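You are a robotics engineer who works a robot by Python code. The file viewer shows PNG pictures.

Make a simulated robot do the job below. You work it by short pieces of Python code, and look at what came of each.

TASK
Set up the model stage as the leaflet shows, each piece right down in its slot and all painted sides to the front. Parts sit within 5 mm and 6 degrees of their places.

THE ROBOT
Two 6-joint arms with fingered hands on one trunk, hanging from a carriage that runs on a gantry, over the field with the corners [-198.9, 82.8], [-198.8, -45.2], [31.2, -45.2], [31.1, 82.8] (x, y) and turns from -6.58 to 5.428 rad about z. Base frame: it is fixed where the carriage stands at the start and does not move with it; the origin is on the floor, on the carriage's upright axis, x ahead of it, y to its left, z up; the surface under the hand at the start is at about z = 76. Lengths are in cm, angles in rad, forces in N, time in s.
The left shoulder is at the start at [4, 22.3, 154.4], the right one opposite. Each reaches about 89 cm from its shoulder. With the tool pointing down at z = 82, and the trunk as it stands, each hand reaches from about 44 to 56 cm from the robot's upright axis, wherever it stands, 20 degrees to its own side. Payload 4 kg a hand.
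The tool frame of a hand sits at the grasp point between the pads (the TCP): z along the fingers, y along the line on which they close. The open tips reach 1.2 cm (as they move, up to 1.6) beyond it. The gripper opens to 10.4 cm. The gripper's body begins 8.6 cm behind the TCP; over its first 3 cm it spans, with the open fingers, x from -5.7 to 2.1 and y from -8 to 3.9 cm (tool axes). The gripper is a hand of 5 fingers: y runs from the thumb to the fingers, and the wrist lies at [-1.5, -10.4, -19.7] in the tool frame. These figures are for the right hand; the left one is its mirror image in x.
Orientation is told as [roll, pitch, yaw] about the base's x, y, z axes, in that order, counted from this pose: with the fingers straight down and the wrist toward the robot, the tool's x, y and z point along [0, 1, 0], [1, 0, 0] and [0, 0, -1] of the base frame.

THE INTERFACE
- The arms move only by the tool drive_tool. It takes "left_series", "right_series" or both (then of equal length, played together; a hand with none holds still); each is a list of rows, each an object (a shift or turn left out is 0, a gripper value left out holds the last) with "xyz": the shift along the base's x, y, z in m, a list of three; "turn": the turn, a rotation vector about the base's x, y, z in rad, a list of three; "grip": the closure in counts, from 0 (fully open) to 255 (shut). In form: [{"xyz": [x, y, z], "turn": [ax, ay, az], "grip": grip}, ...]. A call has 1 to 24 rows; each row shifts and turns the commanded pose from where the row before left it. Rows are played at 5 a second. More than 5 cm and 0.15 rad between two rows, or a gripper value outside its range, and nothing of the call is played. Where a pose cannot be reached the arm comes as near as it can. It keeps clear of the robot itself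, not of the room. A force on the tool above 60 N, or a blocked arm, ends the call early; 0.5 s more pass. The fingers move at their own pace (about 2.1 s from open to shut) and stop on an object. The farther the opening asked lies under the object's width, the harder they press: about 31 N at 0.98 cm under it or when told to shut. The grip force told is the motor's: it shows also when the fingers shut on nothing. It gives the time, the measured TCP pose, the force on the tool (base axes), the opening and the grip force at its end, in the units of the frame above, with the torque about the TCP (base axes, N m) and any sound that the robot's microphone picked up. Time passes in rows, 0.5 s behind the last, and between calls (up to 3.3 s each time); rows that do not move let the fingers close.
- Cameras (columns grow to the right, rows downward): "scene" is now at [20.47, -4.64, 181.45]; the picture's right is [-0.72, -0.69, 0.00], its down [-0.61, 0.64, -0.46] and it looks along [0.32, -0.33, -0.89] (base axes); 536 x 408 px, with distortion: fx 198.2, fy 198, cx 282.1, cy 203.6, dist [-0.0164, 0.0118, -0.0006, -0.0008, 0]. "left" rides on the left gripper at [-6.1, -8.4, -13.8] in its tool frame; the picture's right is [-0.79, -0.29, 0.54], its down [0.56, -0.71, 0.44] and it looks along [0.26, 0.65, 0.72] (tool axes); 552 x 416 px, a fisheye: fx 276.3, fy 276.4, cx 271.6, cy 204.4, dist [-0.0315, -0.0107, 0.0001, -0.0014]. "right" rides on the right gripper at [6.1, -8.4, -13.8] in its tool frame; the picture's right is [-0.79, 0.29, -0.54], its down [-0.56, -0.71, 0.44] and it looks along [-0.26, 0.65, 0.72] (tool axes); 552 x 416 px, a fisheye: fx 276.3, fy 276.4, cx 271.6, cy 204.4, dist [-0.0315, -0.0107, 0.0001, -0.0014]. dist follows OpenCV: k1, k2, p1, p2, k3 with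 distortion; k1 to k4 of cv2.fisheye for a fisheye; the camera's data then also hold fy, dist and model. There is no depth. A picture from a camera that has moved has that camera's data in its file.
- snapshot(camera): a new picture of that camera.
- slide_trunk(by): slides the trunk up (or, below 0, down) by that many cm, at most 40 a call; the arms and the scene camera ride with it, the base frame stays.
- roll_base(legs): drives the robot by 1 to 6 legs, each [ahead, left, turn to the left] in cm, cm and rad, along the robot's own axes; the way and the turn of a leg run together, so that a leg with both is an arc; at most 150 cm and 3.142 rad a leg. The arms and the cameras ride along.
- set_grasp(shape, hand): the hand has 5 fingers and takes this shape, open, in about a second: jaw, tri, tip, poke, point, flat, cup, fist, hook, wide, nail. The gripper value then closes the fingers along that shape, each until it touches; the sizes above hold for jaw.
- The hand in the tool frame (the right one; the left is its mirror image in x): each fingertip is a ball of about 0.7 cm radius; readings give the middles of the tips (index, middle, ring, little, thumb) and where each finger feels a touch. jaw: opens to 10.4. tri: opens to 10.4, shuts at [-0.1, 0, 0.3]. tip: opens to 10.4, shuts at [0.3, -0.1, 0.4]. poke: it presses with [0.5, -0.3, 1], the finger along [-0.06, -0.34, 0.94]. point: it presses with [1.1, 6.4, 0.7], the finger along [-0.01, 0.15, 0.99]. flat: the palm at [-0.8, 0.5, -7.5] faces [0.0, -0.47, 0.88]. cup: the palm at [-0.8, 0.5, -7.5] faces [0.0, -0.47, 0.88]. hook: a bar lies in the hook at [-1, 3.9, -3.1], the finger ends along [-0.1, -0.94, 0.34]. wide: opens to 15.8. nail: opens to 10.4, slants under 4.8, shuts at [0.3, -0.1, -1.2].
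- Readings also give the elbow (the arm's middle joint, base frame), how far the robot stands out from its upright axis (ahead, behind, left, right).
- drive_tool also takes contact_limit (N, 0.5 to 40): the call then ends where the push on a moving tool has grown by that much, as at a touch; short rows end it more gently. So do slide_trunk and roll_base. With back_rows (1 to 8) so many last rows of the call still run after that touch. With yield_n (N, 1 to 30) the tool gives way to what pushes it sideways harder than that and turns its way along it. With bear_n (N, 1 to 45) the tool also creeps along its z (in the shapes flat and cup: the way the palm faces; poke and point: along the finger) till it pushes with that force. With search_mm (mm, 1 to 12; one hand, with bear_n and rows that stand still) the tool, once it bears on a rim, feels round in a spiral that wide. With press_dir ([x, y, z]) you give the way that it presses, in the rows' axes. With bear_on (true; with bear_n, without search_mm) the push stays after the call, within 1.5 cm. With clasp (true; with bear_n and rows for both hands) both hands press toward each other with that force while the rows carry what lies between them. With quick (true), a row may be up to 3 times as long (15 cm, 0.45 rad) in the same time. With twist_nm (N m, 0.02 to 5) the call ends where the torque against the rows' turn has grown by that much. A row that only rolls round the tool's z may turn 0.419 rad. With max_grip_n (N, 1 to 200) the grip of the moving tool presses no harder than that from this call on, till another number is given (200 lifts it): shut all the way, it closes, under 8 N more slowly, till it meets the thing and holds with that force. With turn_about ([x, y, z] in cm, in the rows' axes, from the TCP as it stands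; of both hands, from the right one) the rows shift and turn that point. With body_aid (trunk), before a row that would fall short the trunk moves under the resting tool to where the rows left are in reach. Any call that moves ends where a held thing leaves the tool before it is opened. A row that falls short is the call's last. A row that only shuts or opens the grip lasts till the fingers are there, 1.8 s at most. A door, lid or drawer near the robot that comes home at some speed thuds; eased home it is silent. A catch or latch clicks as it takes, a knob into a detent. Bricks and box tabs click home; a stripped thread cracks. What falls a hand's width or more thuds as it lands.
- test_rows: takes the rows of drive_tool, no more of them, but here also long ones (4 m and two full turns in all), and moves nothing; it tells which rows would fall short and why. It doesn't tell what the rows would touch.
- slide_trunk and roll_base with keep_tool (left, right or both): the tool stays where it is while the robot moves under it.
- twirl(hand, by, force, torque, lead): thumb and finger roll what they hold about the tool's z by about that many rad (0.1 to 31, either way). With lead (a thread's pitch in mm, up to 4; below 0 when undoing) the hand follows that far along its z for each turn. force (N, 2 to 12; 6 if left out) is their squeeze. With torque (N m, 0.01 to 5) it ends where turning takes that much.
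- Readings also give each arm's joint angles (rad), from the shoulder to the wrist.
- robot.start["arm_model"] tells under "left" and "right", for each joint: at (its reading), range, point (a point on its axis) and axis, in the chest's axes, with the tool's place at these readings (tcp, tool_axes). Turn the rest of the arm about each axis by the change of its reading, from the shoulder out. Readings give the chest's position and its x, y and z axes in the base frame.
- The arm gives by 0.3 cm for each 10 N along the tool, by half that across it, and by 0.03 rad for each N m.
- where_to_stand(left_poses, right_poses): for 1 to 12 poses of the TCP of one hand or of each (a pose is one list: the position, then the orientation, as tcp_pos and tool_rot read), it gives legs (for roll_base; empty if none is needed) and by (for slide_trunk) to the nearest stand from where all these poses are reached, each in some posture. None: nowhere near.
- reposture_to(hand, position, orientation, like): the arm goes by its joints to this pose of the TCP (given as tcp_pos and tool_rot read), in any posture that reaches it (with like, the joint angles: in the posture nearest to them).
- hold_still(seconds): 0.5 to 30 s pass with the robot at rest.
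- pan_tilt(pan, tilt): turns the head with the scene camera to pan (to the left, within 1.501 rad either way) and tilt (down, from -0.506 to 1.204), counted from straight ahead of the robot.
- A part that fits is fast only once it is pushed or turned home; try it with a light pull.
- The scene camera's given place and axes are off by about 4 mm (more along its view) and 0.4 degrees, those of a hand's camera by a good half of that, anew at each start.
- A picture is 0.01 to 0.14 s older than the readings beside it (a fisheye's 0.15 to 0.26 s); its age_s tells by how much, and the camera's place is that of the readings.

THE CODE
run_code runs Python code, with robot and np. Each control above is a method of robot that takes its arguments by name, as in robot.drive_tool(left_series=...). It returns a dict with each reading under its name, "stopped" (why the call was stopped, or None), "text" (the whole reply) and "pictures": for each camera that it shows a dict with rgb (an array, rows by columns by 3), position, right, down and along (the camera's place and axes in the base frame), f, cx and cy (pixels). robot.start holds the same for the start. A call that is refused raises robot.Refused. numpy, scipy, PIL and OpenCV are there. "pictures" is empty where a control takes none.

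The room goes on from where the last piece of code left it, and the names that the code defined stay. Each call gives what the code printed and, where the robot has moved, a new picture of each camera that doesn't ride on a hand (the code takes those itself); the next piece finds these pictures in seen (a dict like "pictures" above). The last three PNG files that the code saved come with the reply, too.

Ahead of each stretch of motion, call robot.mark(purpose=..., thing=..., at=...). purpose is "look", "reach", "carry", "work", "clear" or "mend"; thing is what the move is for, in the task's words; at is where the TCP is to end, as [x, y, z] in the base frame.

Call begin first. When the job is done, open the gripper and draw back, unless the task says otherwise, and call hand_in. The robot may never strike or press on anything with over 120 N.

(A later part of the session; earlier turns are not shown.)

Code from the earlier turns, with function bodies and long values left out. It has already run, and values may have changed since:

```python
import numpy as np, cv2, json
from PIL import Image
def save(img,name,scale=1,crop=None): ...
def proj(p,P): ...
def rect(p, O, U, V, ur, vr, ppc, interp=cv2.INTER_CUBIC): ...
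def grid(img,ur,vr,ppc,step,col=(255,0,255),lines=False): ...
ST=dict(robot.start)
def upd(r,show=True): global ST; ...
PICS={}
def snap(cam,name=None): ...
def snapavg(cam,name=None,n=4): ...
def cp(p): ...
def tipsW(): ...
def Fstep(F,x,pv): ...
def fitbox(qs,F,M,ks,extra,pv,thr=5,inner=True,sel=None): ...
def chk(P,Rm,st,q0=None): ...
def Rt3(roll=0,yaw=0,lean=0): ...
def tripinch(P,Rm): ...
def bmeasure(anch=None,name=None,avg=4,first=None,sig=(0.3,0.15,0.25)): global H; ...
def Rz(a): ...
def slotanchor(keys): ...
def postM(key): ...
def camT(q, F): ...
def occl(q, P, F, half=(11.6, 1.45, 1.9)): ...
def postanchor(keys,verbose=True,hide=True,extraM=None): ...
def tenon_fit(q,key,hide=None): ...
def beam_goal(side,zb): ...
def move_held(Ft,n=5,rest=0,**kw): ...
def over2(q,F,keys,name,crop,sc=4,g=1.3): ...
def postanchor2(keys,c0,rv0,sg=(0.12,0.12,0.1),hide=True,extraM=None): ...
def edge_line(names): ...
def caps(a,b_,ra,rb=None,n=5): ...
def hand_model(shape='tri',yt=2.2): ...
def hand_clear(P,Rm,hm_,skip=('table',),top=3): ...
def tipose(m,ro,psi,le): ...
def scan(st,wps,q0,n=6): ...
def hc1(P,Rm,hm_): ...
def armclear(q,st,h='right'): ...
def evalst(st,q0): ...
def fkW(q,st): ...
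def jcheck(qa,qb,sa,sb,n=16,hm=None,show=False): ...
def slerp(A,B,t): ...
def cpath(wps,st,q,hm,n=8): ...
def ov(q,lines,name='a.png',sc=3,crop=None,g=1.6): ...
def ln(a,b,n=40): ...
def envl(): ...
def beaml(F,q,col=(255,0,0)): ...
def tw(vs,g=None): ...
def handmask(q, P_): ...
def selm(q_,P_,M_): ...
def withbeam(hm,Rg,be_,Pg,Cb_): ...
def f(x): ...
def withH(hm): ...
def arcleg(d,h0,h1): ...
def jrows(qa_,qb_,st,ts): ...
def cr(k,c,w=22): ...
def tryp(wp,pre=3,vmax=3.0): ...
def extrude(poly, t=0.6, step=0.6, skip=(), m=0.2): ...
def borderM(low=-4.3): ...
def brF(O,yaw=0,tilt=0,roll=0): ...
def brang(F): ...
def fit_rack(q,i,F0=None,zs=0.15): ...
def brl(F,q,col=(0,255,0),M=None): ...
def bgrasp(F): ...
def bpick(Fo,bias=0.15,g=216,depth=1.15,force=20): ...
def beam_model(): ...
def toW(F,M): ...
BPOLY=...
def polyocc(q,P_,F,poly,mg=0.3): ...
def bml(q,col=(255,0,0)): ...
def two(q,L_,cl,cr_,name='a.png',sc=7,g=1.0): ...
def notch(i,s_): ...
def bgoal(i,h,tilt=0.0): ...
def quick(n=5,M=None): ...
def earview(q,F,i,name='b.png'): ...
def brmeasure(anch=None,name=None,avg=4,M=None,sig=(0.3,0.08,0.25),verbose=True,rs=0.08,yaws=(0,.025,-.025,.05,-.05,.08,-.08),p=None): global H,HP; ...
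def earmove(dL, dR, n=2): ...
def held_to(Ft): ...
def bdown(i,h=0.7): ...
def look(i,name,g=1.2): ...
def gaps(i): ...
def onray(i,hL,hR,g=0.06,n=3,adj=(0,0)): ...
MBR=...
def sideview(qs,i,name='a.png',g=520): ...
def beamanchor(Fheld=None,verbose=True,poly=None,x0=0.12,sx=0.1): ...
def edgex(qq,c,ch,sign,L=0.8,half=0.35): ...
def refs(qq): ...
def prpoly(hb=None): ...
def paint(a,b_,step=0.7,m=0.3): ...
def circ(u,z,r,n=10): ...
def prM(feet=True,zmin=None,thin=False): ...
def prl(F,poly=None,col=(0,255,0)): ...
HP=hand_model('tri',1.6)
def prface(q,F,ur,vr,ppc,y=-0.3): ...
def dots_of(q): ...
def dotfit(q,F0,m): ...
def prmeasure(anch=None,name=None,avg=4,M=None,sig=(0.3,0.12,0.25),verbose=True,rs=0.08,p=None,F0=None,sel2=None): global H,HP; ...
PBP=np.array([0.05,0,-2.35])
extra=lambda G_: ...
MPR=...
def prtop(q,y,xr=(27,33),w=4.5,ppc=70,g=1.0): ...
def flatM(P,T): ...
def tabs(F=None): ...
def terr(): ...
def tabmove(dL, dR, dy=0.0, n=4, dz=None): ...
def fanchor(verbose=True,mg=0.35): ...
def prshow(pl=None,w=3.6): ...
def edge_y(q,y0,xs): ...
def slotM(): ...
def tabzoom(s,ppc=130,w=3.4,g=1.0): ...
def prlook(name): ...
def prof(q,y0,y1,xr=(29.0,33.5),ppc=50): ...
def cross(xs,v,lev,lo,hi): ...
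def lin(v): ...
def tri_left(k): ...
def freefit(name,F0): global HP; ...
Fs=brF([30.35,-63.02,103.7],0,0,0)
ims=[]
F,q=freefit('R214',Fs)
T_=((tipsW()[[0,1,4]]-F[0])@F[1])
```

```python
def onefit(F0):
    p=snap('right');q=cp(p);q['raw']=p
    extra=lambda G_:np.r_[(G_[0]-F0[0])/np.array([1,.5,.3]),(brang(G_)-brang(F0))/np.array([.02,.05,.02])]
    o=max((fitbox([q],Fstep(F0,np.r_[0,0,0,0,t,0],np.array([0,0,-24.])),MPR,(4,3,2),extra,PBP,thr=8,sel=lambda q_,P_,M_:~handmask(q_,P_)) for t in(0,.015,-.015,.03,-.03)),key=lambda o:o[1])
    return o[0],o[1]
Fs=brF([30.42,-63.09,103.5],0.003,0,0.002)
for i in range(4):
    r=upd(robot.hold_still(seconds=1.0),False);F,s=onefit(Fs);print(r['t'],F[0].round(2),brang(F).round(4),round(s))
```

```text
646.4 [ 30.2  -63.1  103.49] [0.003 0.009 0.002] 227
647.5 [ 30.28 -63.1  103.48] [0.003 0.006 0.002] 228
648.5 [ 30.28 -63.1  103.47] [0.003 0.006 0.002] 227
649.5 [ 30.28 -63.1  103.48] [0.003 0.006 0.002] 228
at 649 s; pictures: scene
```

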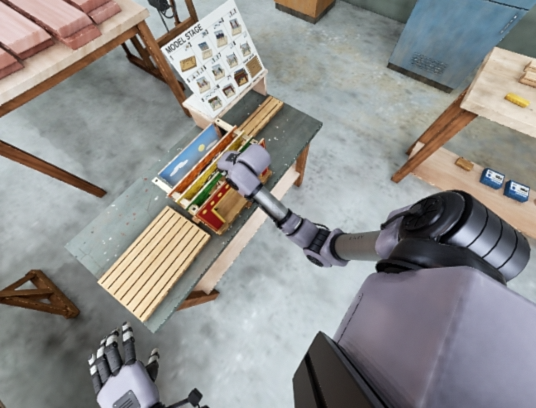

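```python
robot.mark(purpose='clear',thing='proscenium',at=[10.5,-63.0,108.0])
rows=[{'grip':190},{'xyz':[-0.001,0,0.003]}]+[{'xyz':[0,0,w/100]} for w in(0.9,1.5,1.7)]+[{'xyz':[-0.005,0,0.013],'grip':0},{'xyz':[-0.015,0,0.006]},{'xyz':[-0.015,0,0.002]}]
t=robot.test_rows(right_series=rows)['text'];print(t[:100])
if t.startswith('every'):
    r=upd(robot.drive_tool(right_series=rows,max_grip_n=200))
    if not r['stopped'] and r['right_tcp_pos'][2]>107:
        r=upd(robot.roll_base(legs=[[-16.5,0,0]]))
    p=snapavg('right','R215');save(p['rgb'],'a.png',2.4)
    pl=snapavg('left','L215');save(pl['rgb'],'b.png',5,crop=(370,40,552,280))
```

```text
every row is in reach
right fingertips at the last pose, as now bent (base frame): [[28.2, -62.1, 10
t 652.0 stopped None | R [26.91, -62.89, 107.92] [-0.012, -0.102, 0.085] F [0.4, -1.1, -0.2] T [0.02, 0.04, -0.01] w 8.36 gf 0.0 | base [-25.25, -39.28, -0.002]
   extra {"right joints allow a turn about the tool's z of": [0.0, -1.396]}
t 653.8 stopped None | R [10.52, -62.82, 107.91] [-0.012, -0.1, 0.085] F [0.4, 1.1, -0.5] T [-0.01, -0.04, -0.01] w 10.35 gf 0.1 | base [-41.38, -39.44, -0.007]
at 654 s; pictures: scene, a.png, b.png
```

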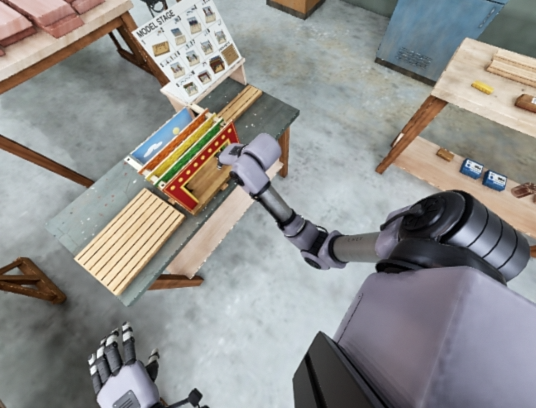

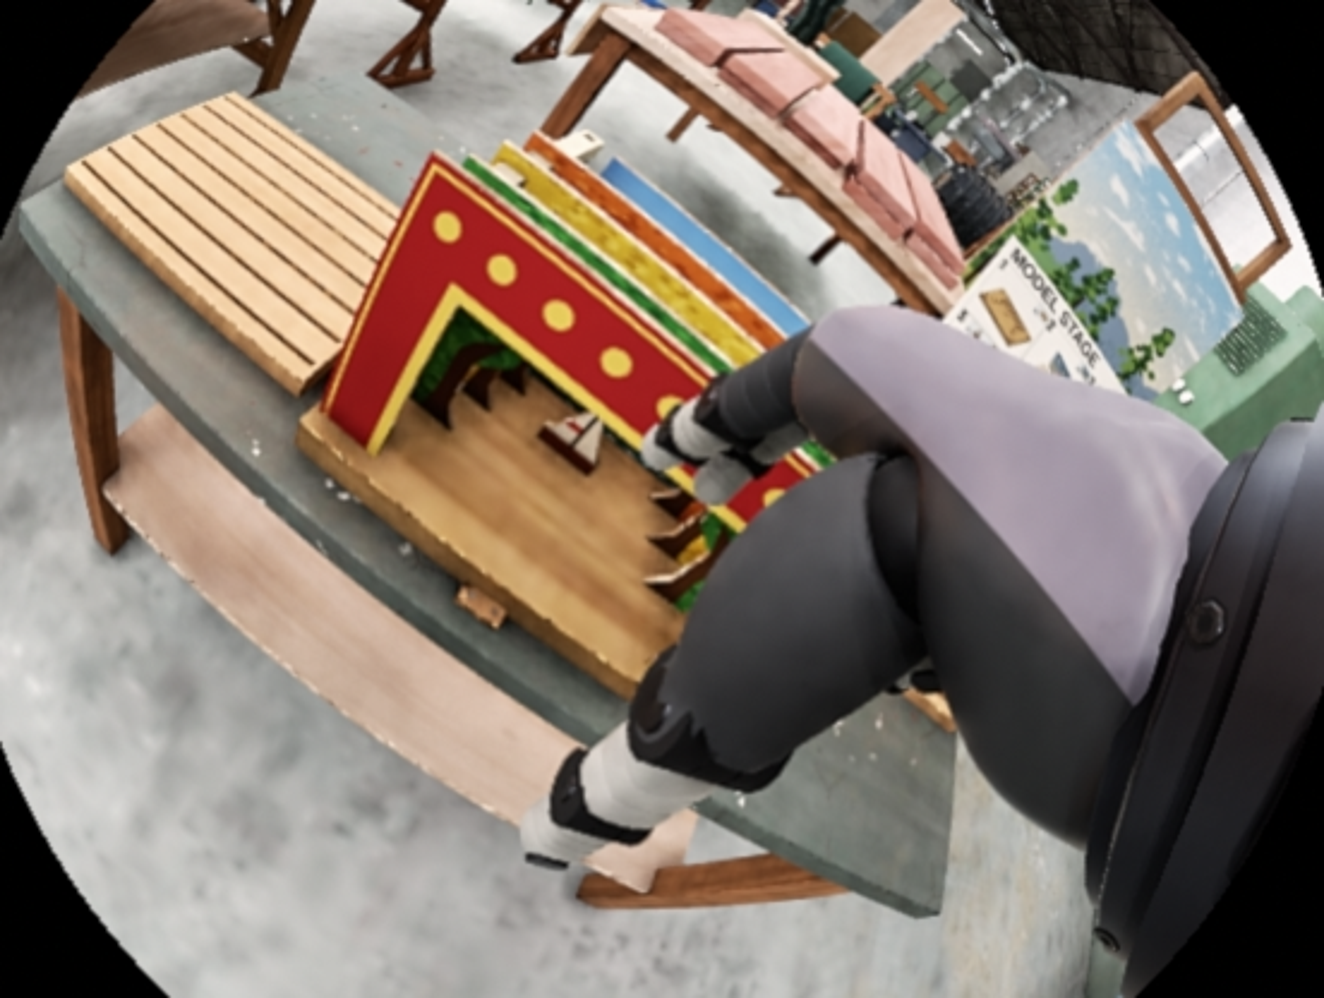

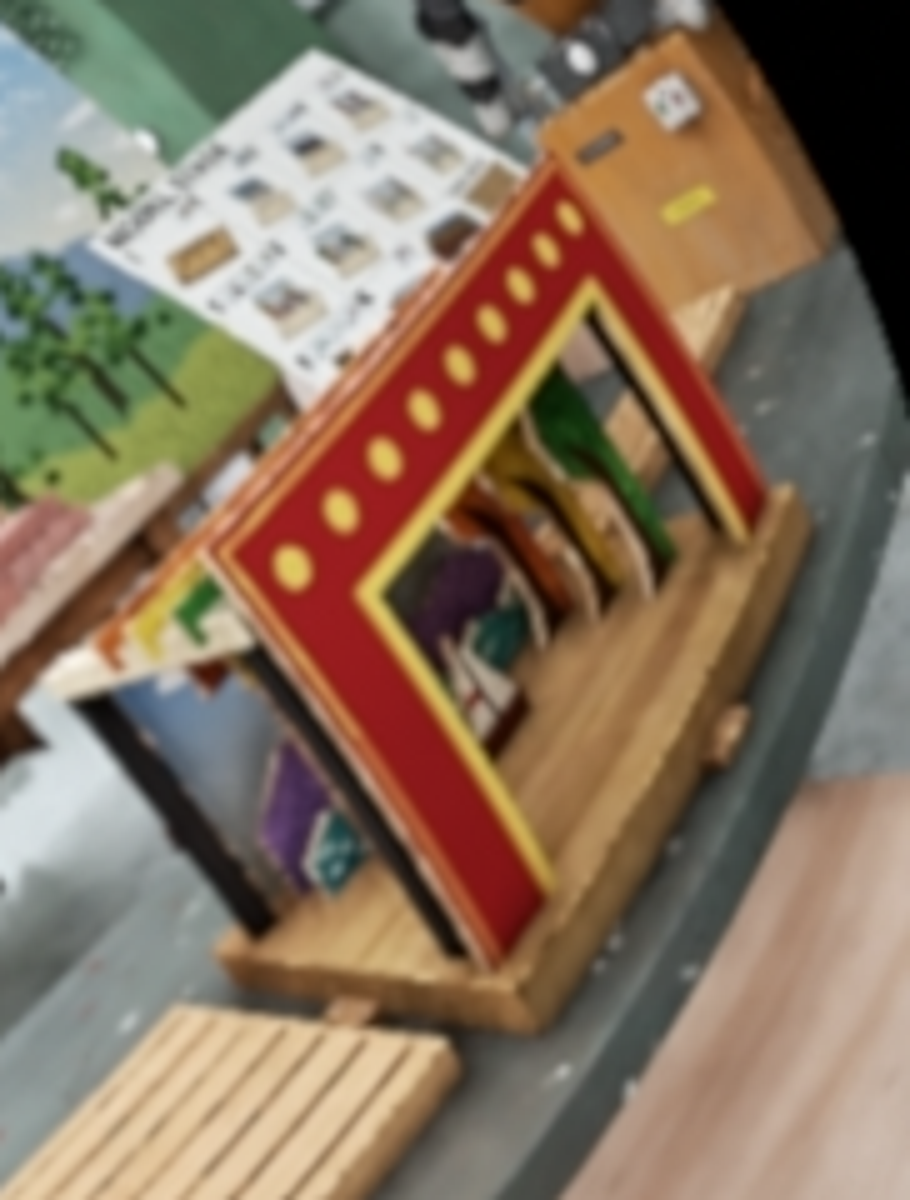

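```python
HP=hand_model('tri',5.9)
for k in ['R215','L215']:
    q=cp(PICS[k]);q['raw']=PICS[k];F0=brF([30.3,-63.0,103.75],0,0,0)
    extra=lambda G_:np.r_[(G_[0]-F0[0])/np.array([1,.7,.5]),(brang(G_)-brang(F0))/np.array([.02,.05,.02])]
    o=max((fitbox([q],Fstep(F0,np.r_[dx,dy,0,0,t,0],np.array([0,0,-24.])),MPR,(4,3,2,2),extra,PBP,thr=6,sel=(lambda q_,P_,M_:~handmask(q_,P_)) if k[0]=='R' else None) for t in(0,.03,-.03) for dx in(-.3,.3) for dy in(-.5,.3)),key=lambda o:o[1])
    print(k,o[0][0].round(2),brang(o[0]).round(4),round(o[1]),o[3],tabs(o[0]).round(2).tolist())
# borders, from the picture taken after the yellow one was let go, and the last one before drawing back
for k in ['R185','R213']:
    q=cp(PICS[k]);q['raw']=PICS[k];HP=hand_model('tri',2.0)
    Fs3=[brF([x,-63.0,101.6],0,0,0) for x in(35.97,40.47,44.97)]
    for i,F0 in enumerate(Fs3):
        extra=lambda G_:np.r_[(G_[0]-F0[0])/np.array([.2,.5,.5]),(brang(G_)-brang(F0))/np.array([.01,.04,.02])]
        def sel(q_,P_,M_):
            ok=~handmask(q_,P_)
            for Fh in Fs3[:i]: ok&=~polyocc(q_,P_,Fh,BPOLY)
            if k=='R213': ok&=~polyocc(q_,P_,brF([31.2,-63.09,103.5],0,-.03,0),prpoly())
            return ok
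        o=max((fitbox([q],(F0[0]+[0,dy,dz],F0[1]),MBR,(3,2,2),extra,np.zeros(3),thr=6,sel=sel) for dy in(-.2,.2) for dz in(-.2,0,.3)),key=lambda o:o[1])
        print(k,['green','yellow','orange'][i],o[0][0].round(2),brang(o[0]).round(3),round(o[1]),o[3])
c=[]
for k,p in PICS.items():
    v=np.array([70,-105,107])-np.array(p['position']);d=np.linalg.norm(v)
    if v@np.array(p['along'])/d>0.55:
        uv=proj(p,np.array([[70,-105,107.]]))[0];c.append((round(d/p['f']*276),k,uv.round().tolist()))
print(sorted(c)[:14])
```

```text
R215 [ 30.19 -63.05 103.43] [0.001 0.011 0.003] 130 202 [[30.47, -46.46, 77.54], [30.49, -79.46, 77.43]]
L215 [ 30.91 -63.83 103.25] [-0.01  -0.001 -0.005] 261 380 [[31.06, -47.45, 77.23], [30.72, -80.45, 77.38]]
R185 green [ 35.92 -62.78 101.5 ] [ 0.005 -0.    -0.003] 183 223
R185 yellow [ 40.43 -62.81 101.53] [ 0.002 -0.    -0.001] 151 198
R185 orange [ 44.97 -62.86 101.56] [0.006 0.004 0.001] 93 115
R213 green [ 36.   -62.94 101.6 ] [ 0.001 -0.009 -0.004] 61 64
R213 yellow [ 40.76 -62.64 101.44] [-0.009  0.015 -0.008] 67 83
R213 orange [ 44.97 -62.99 101.64] [ 0.002  0.008 -0.002] 68 72
[(23, 'R48', [357.0, 96.0]), (23, 'R60', [298.0, 17.0]), (27, 'R54', [423.0, 171.0]), (29, 'R42', [319.0, 68.0]), (29, 'R56', [281.0, -9.0]), (30, 'R58', [397.0, 127.0]), (33, 'R3', [149.0, 144.0]), (35, 'R43', [345.0, 80.0]), (35, 'R51', [488.0, 149.0]), (36, 'R49', [281.0, 151.0]), (38, 'R117', [466.0, 307.0]), (39, 'R116', [448.0, 256.0]), (39, 'R121', [469.0, 304.0]), (41, 'R86', [408.0, 207.0])]
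at 654 s; pictures: none, as the robot has not moved
```

```python
save(PICS['R3']['rgb'],'a.png',4,crop=(0,0,340,330))
save(PICS['R49']['rgb'],'b.png',4,crop=(130,0,450,320))
ps=snapavg('scene','S300',6);save(ps['rgb'],'c.png',6,crop=(70,0,310,230))
```

```text
at 654 s; pictures: a.png, b.png, c.png
```

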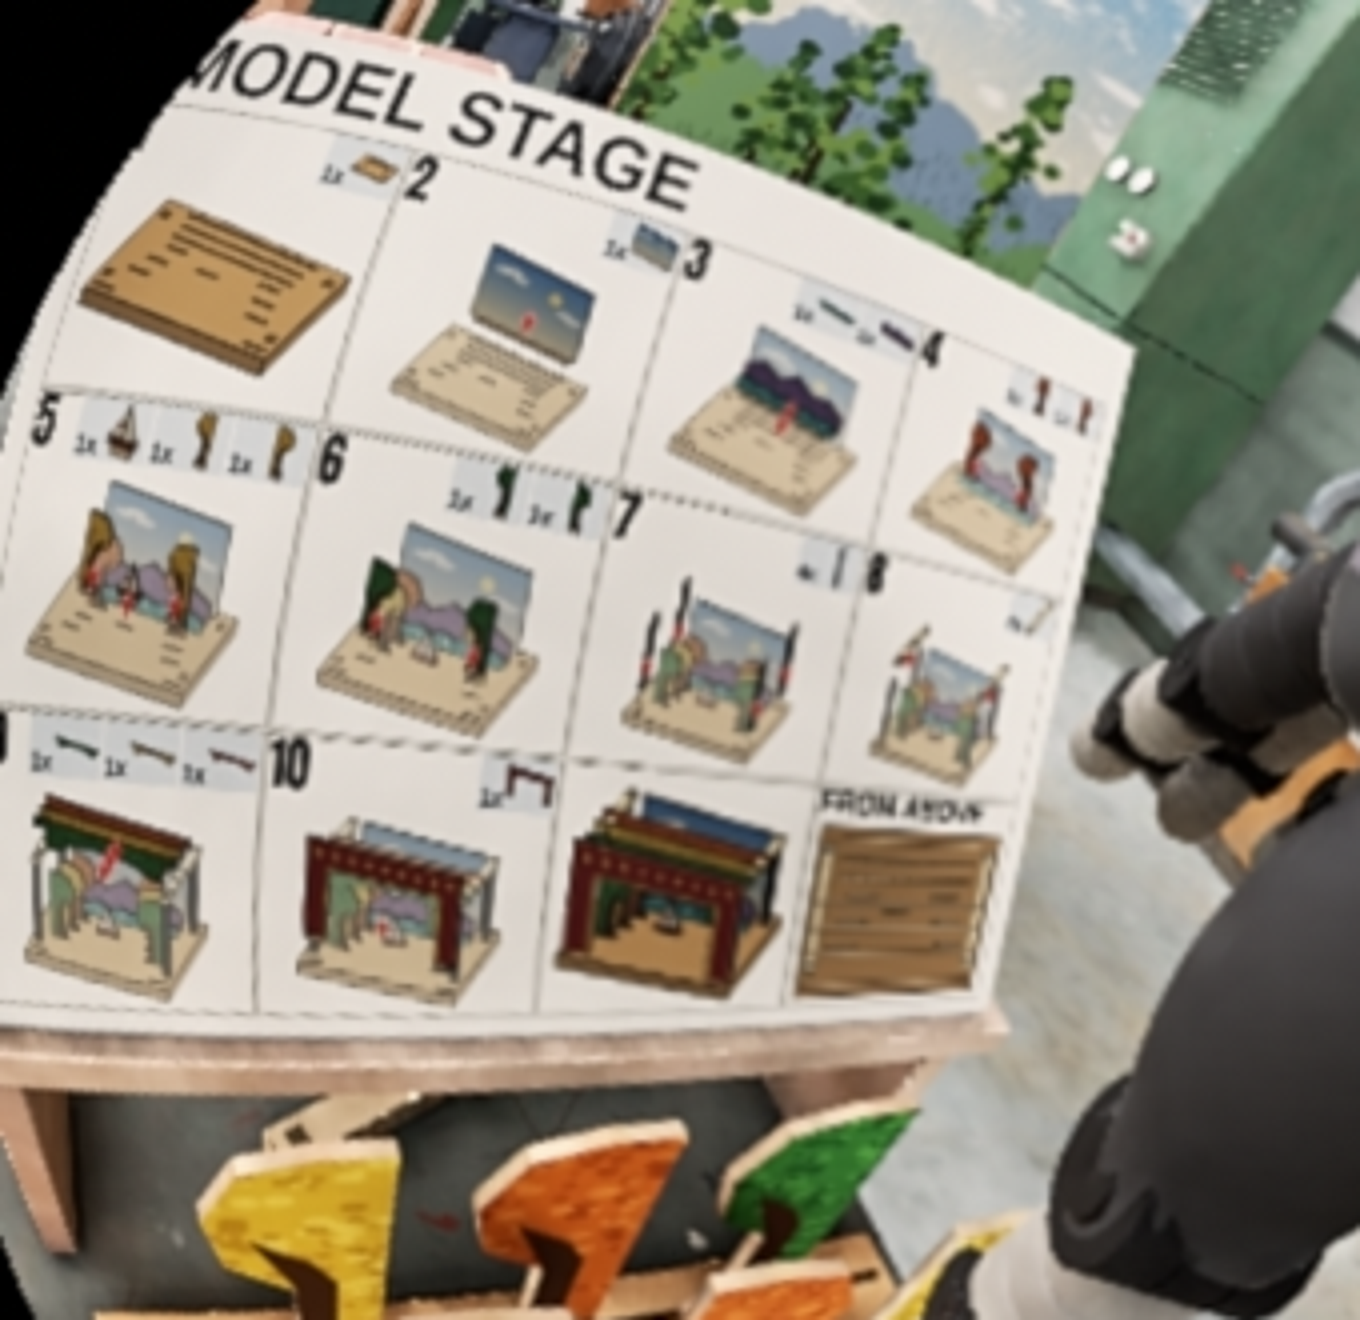

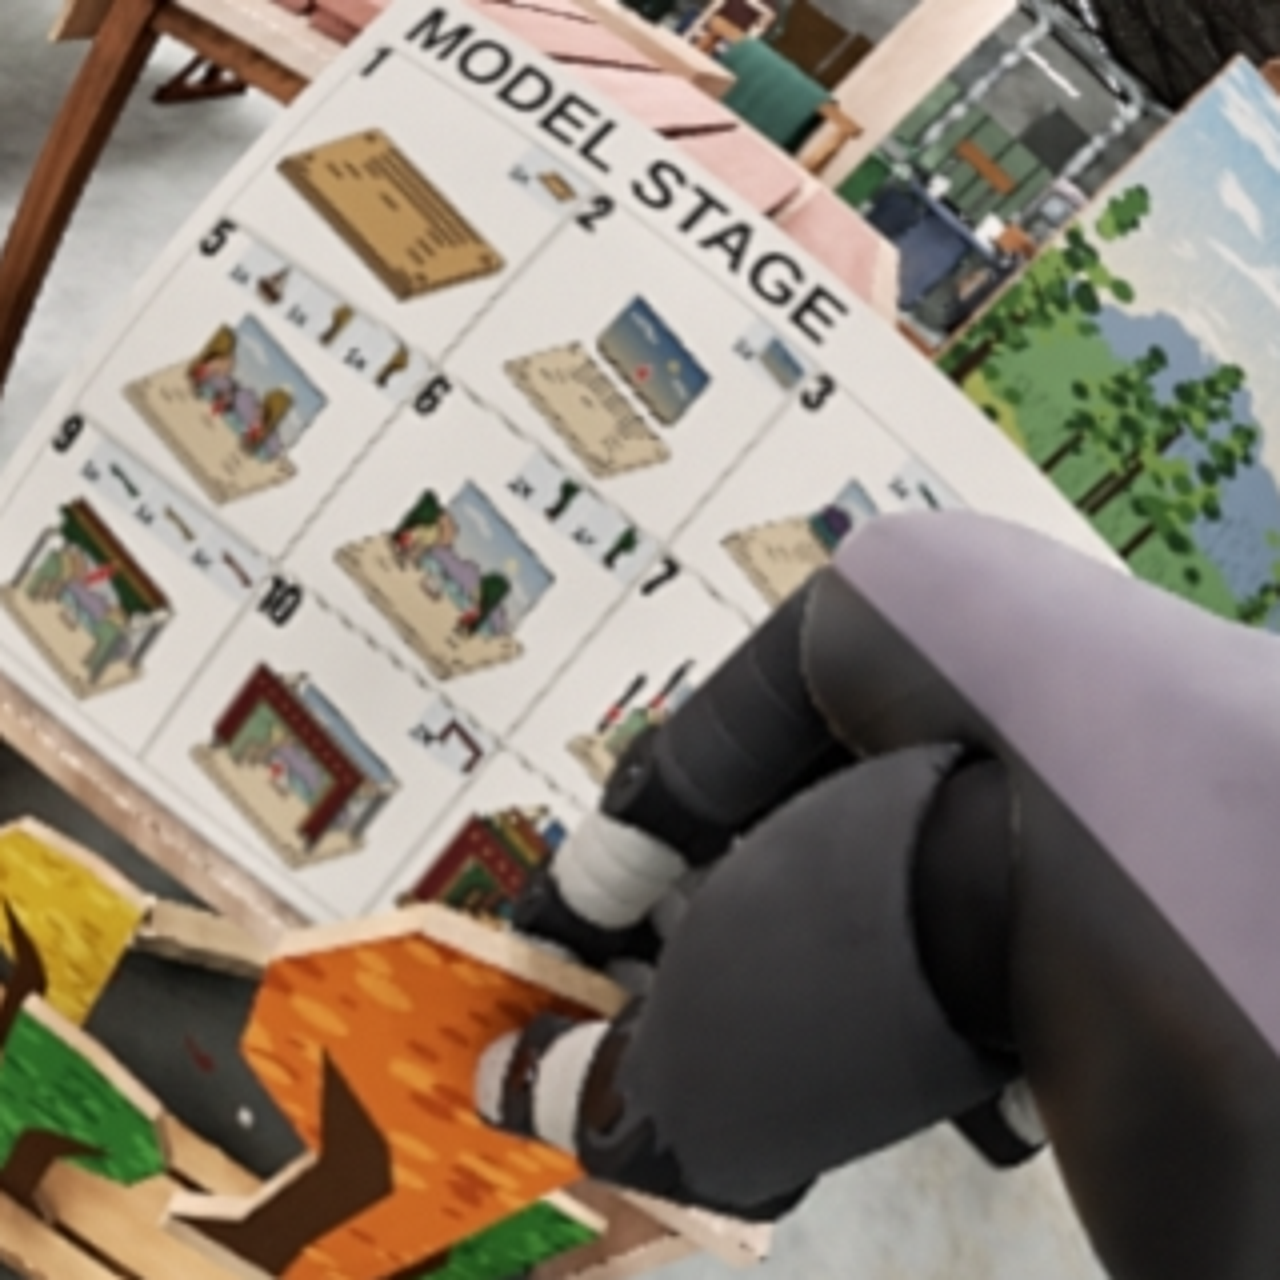

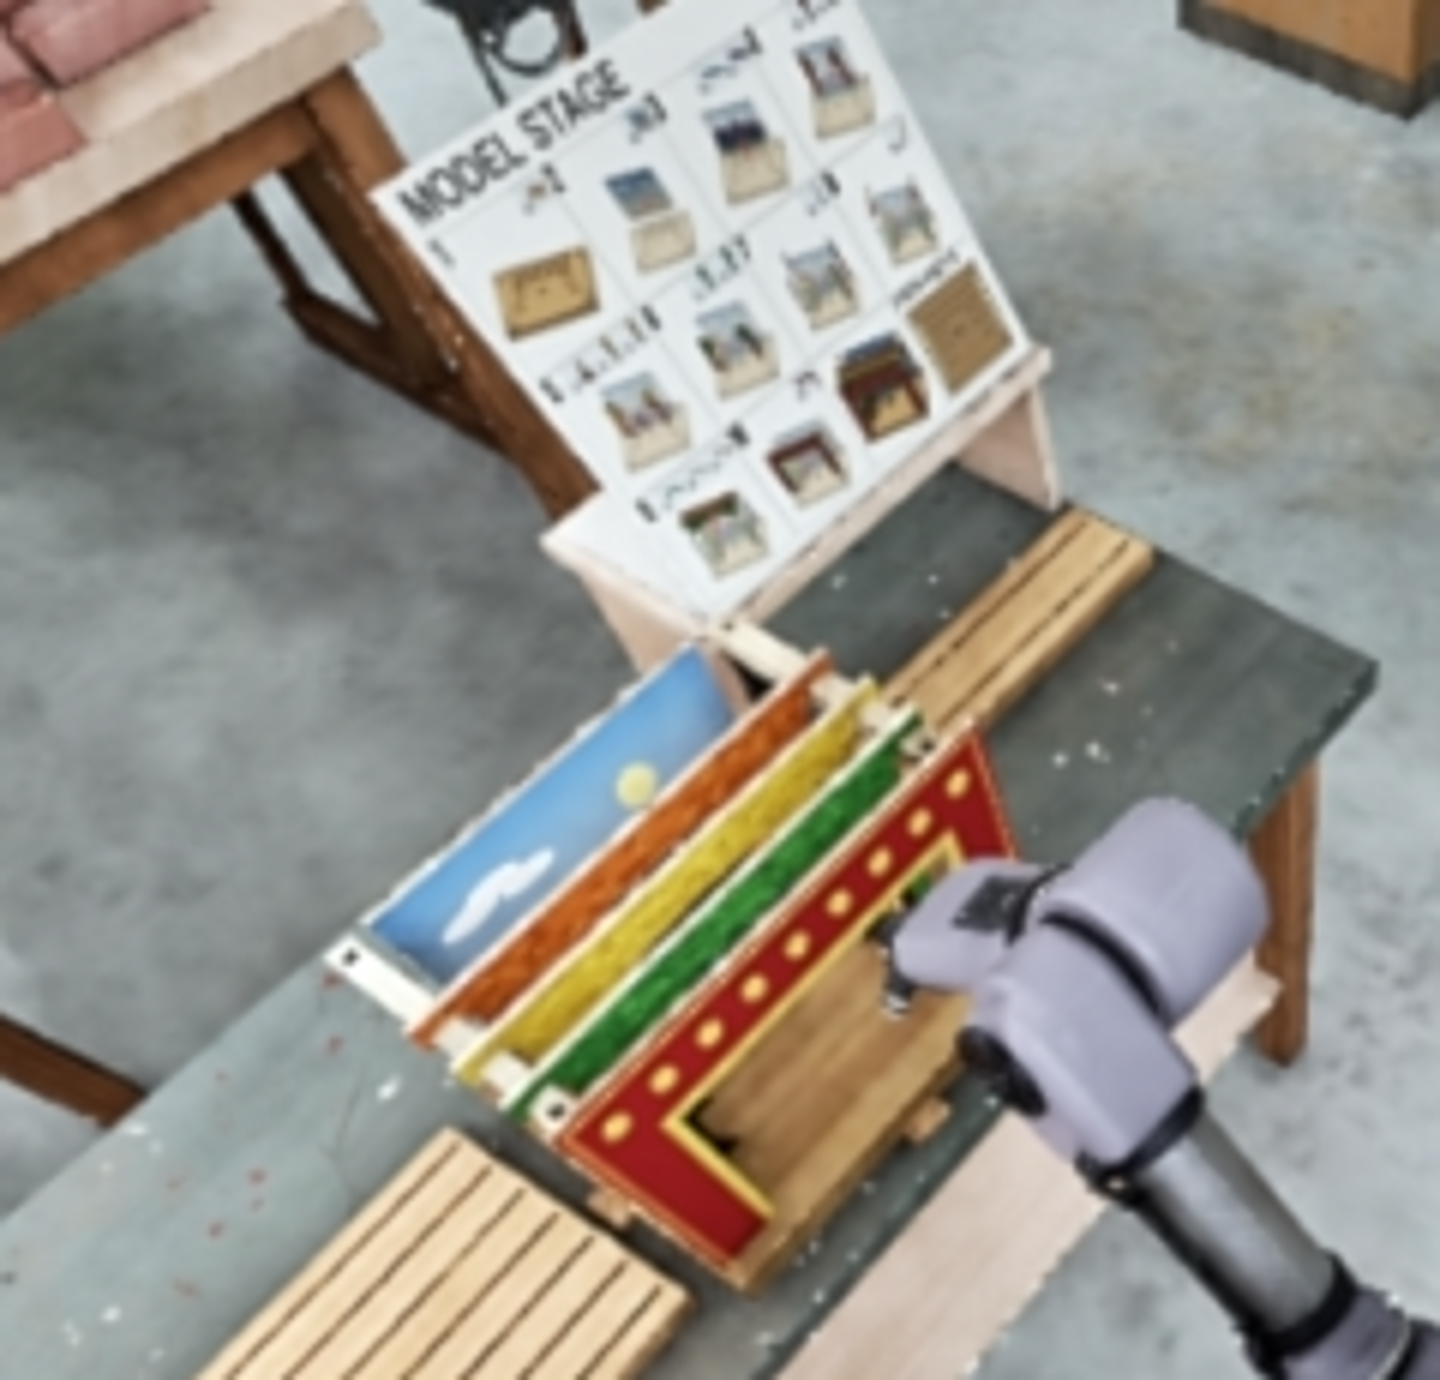

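Request:
hand_in()

```text
Handed in.
```

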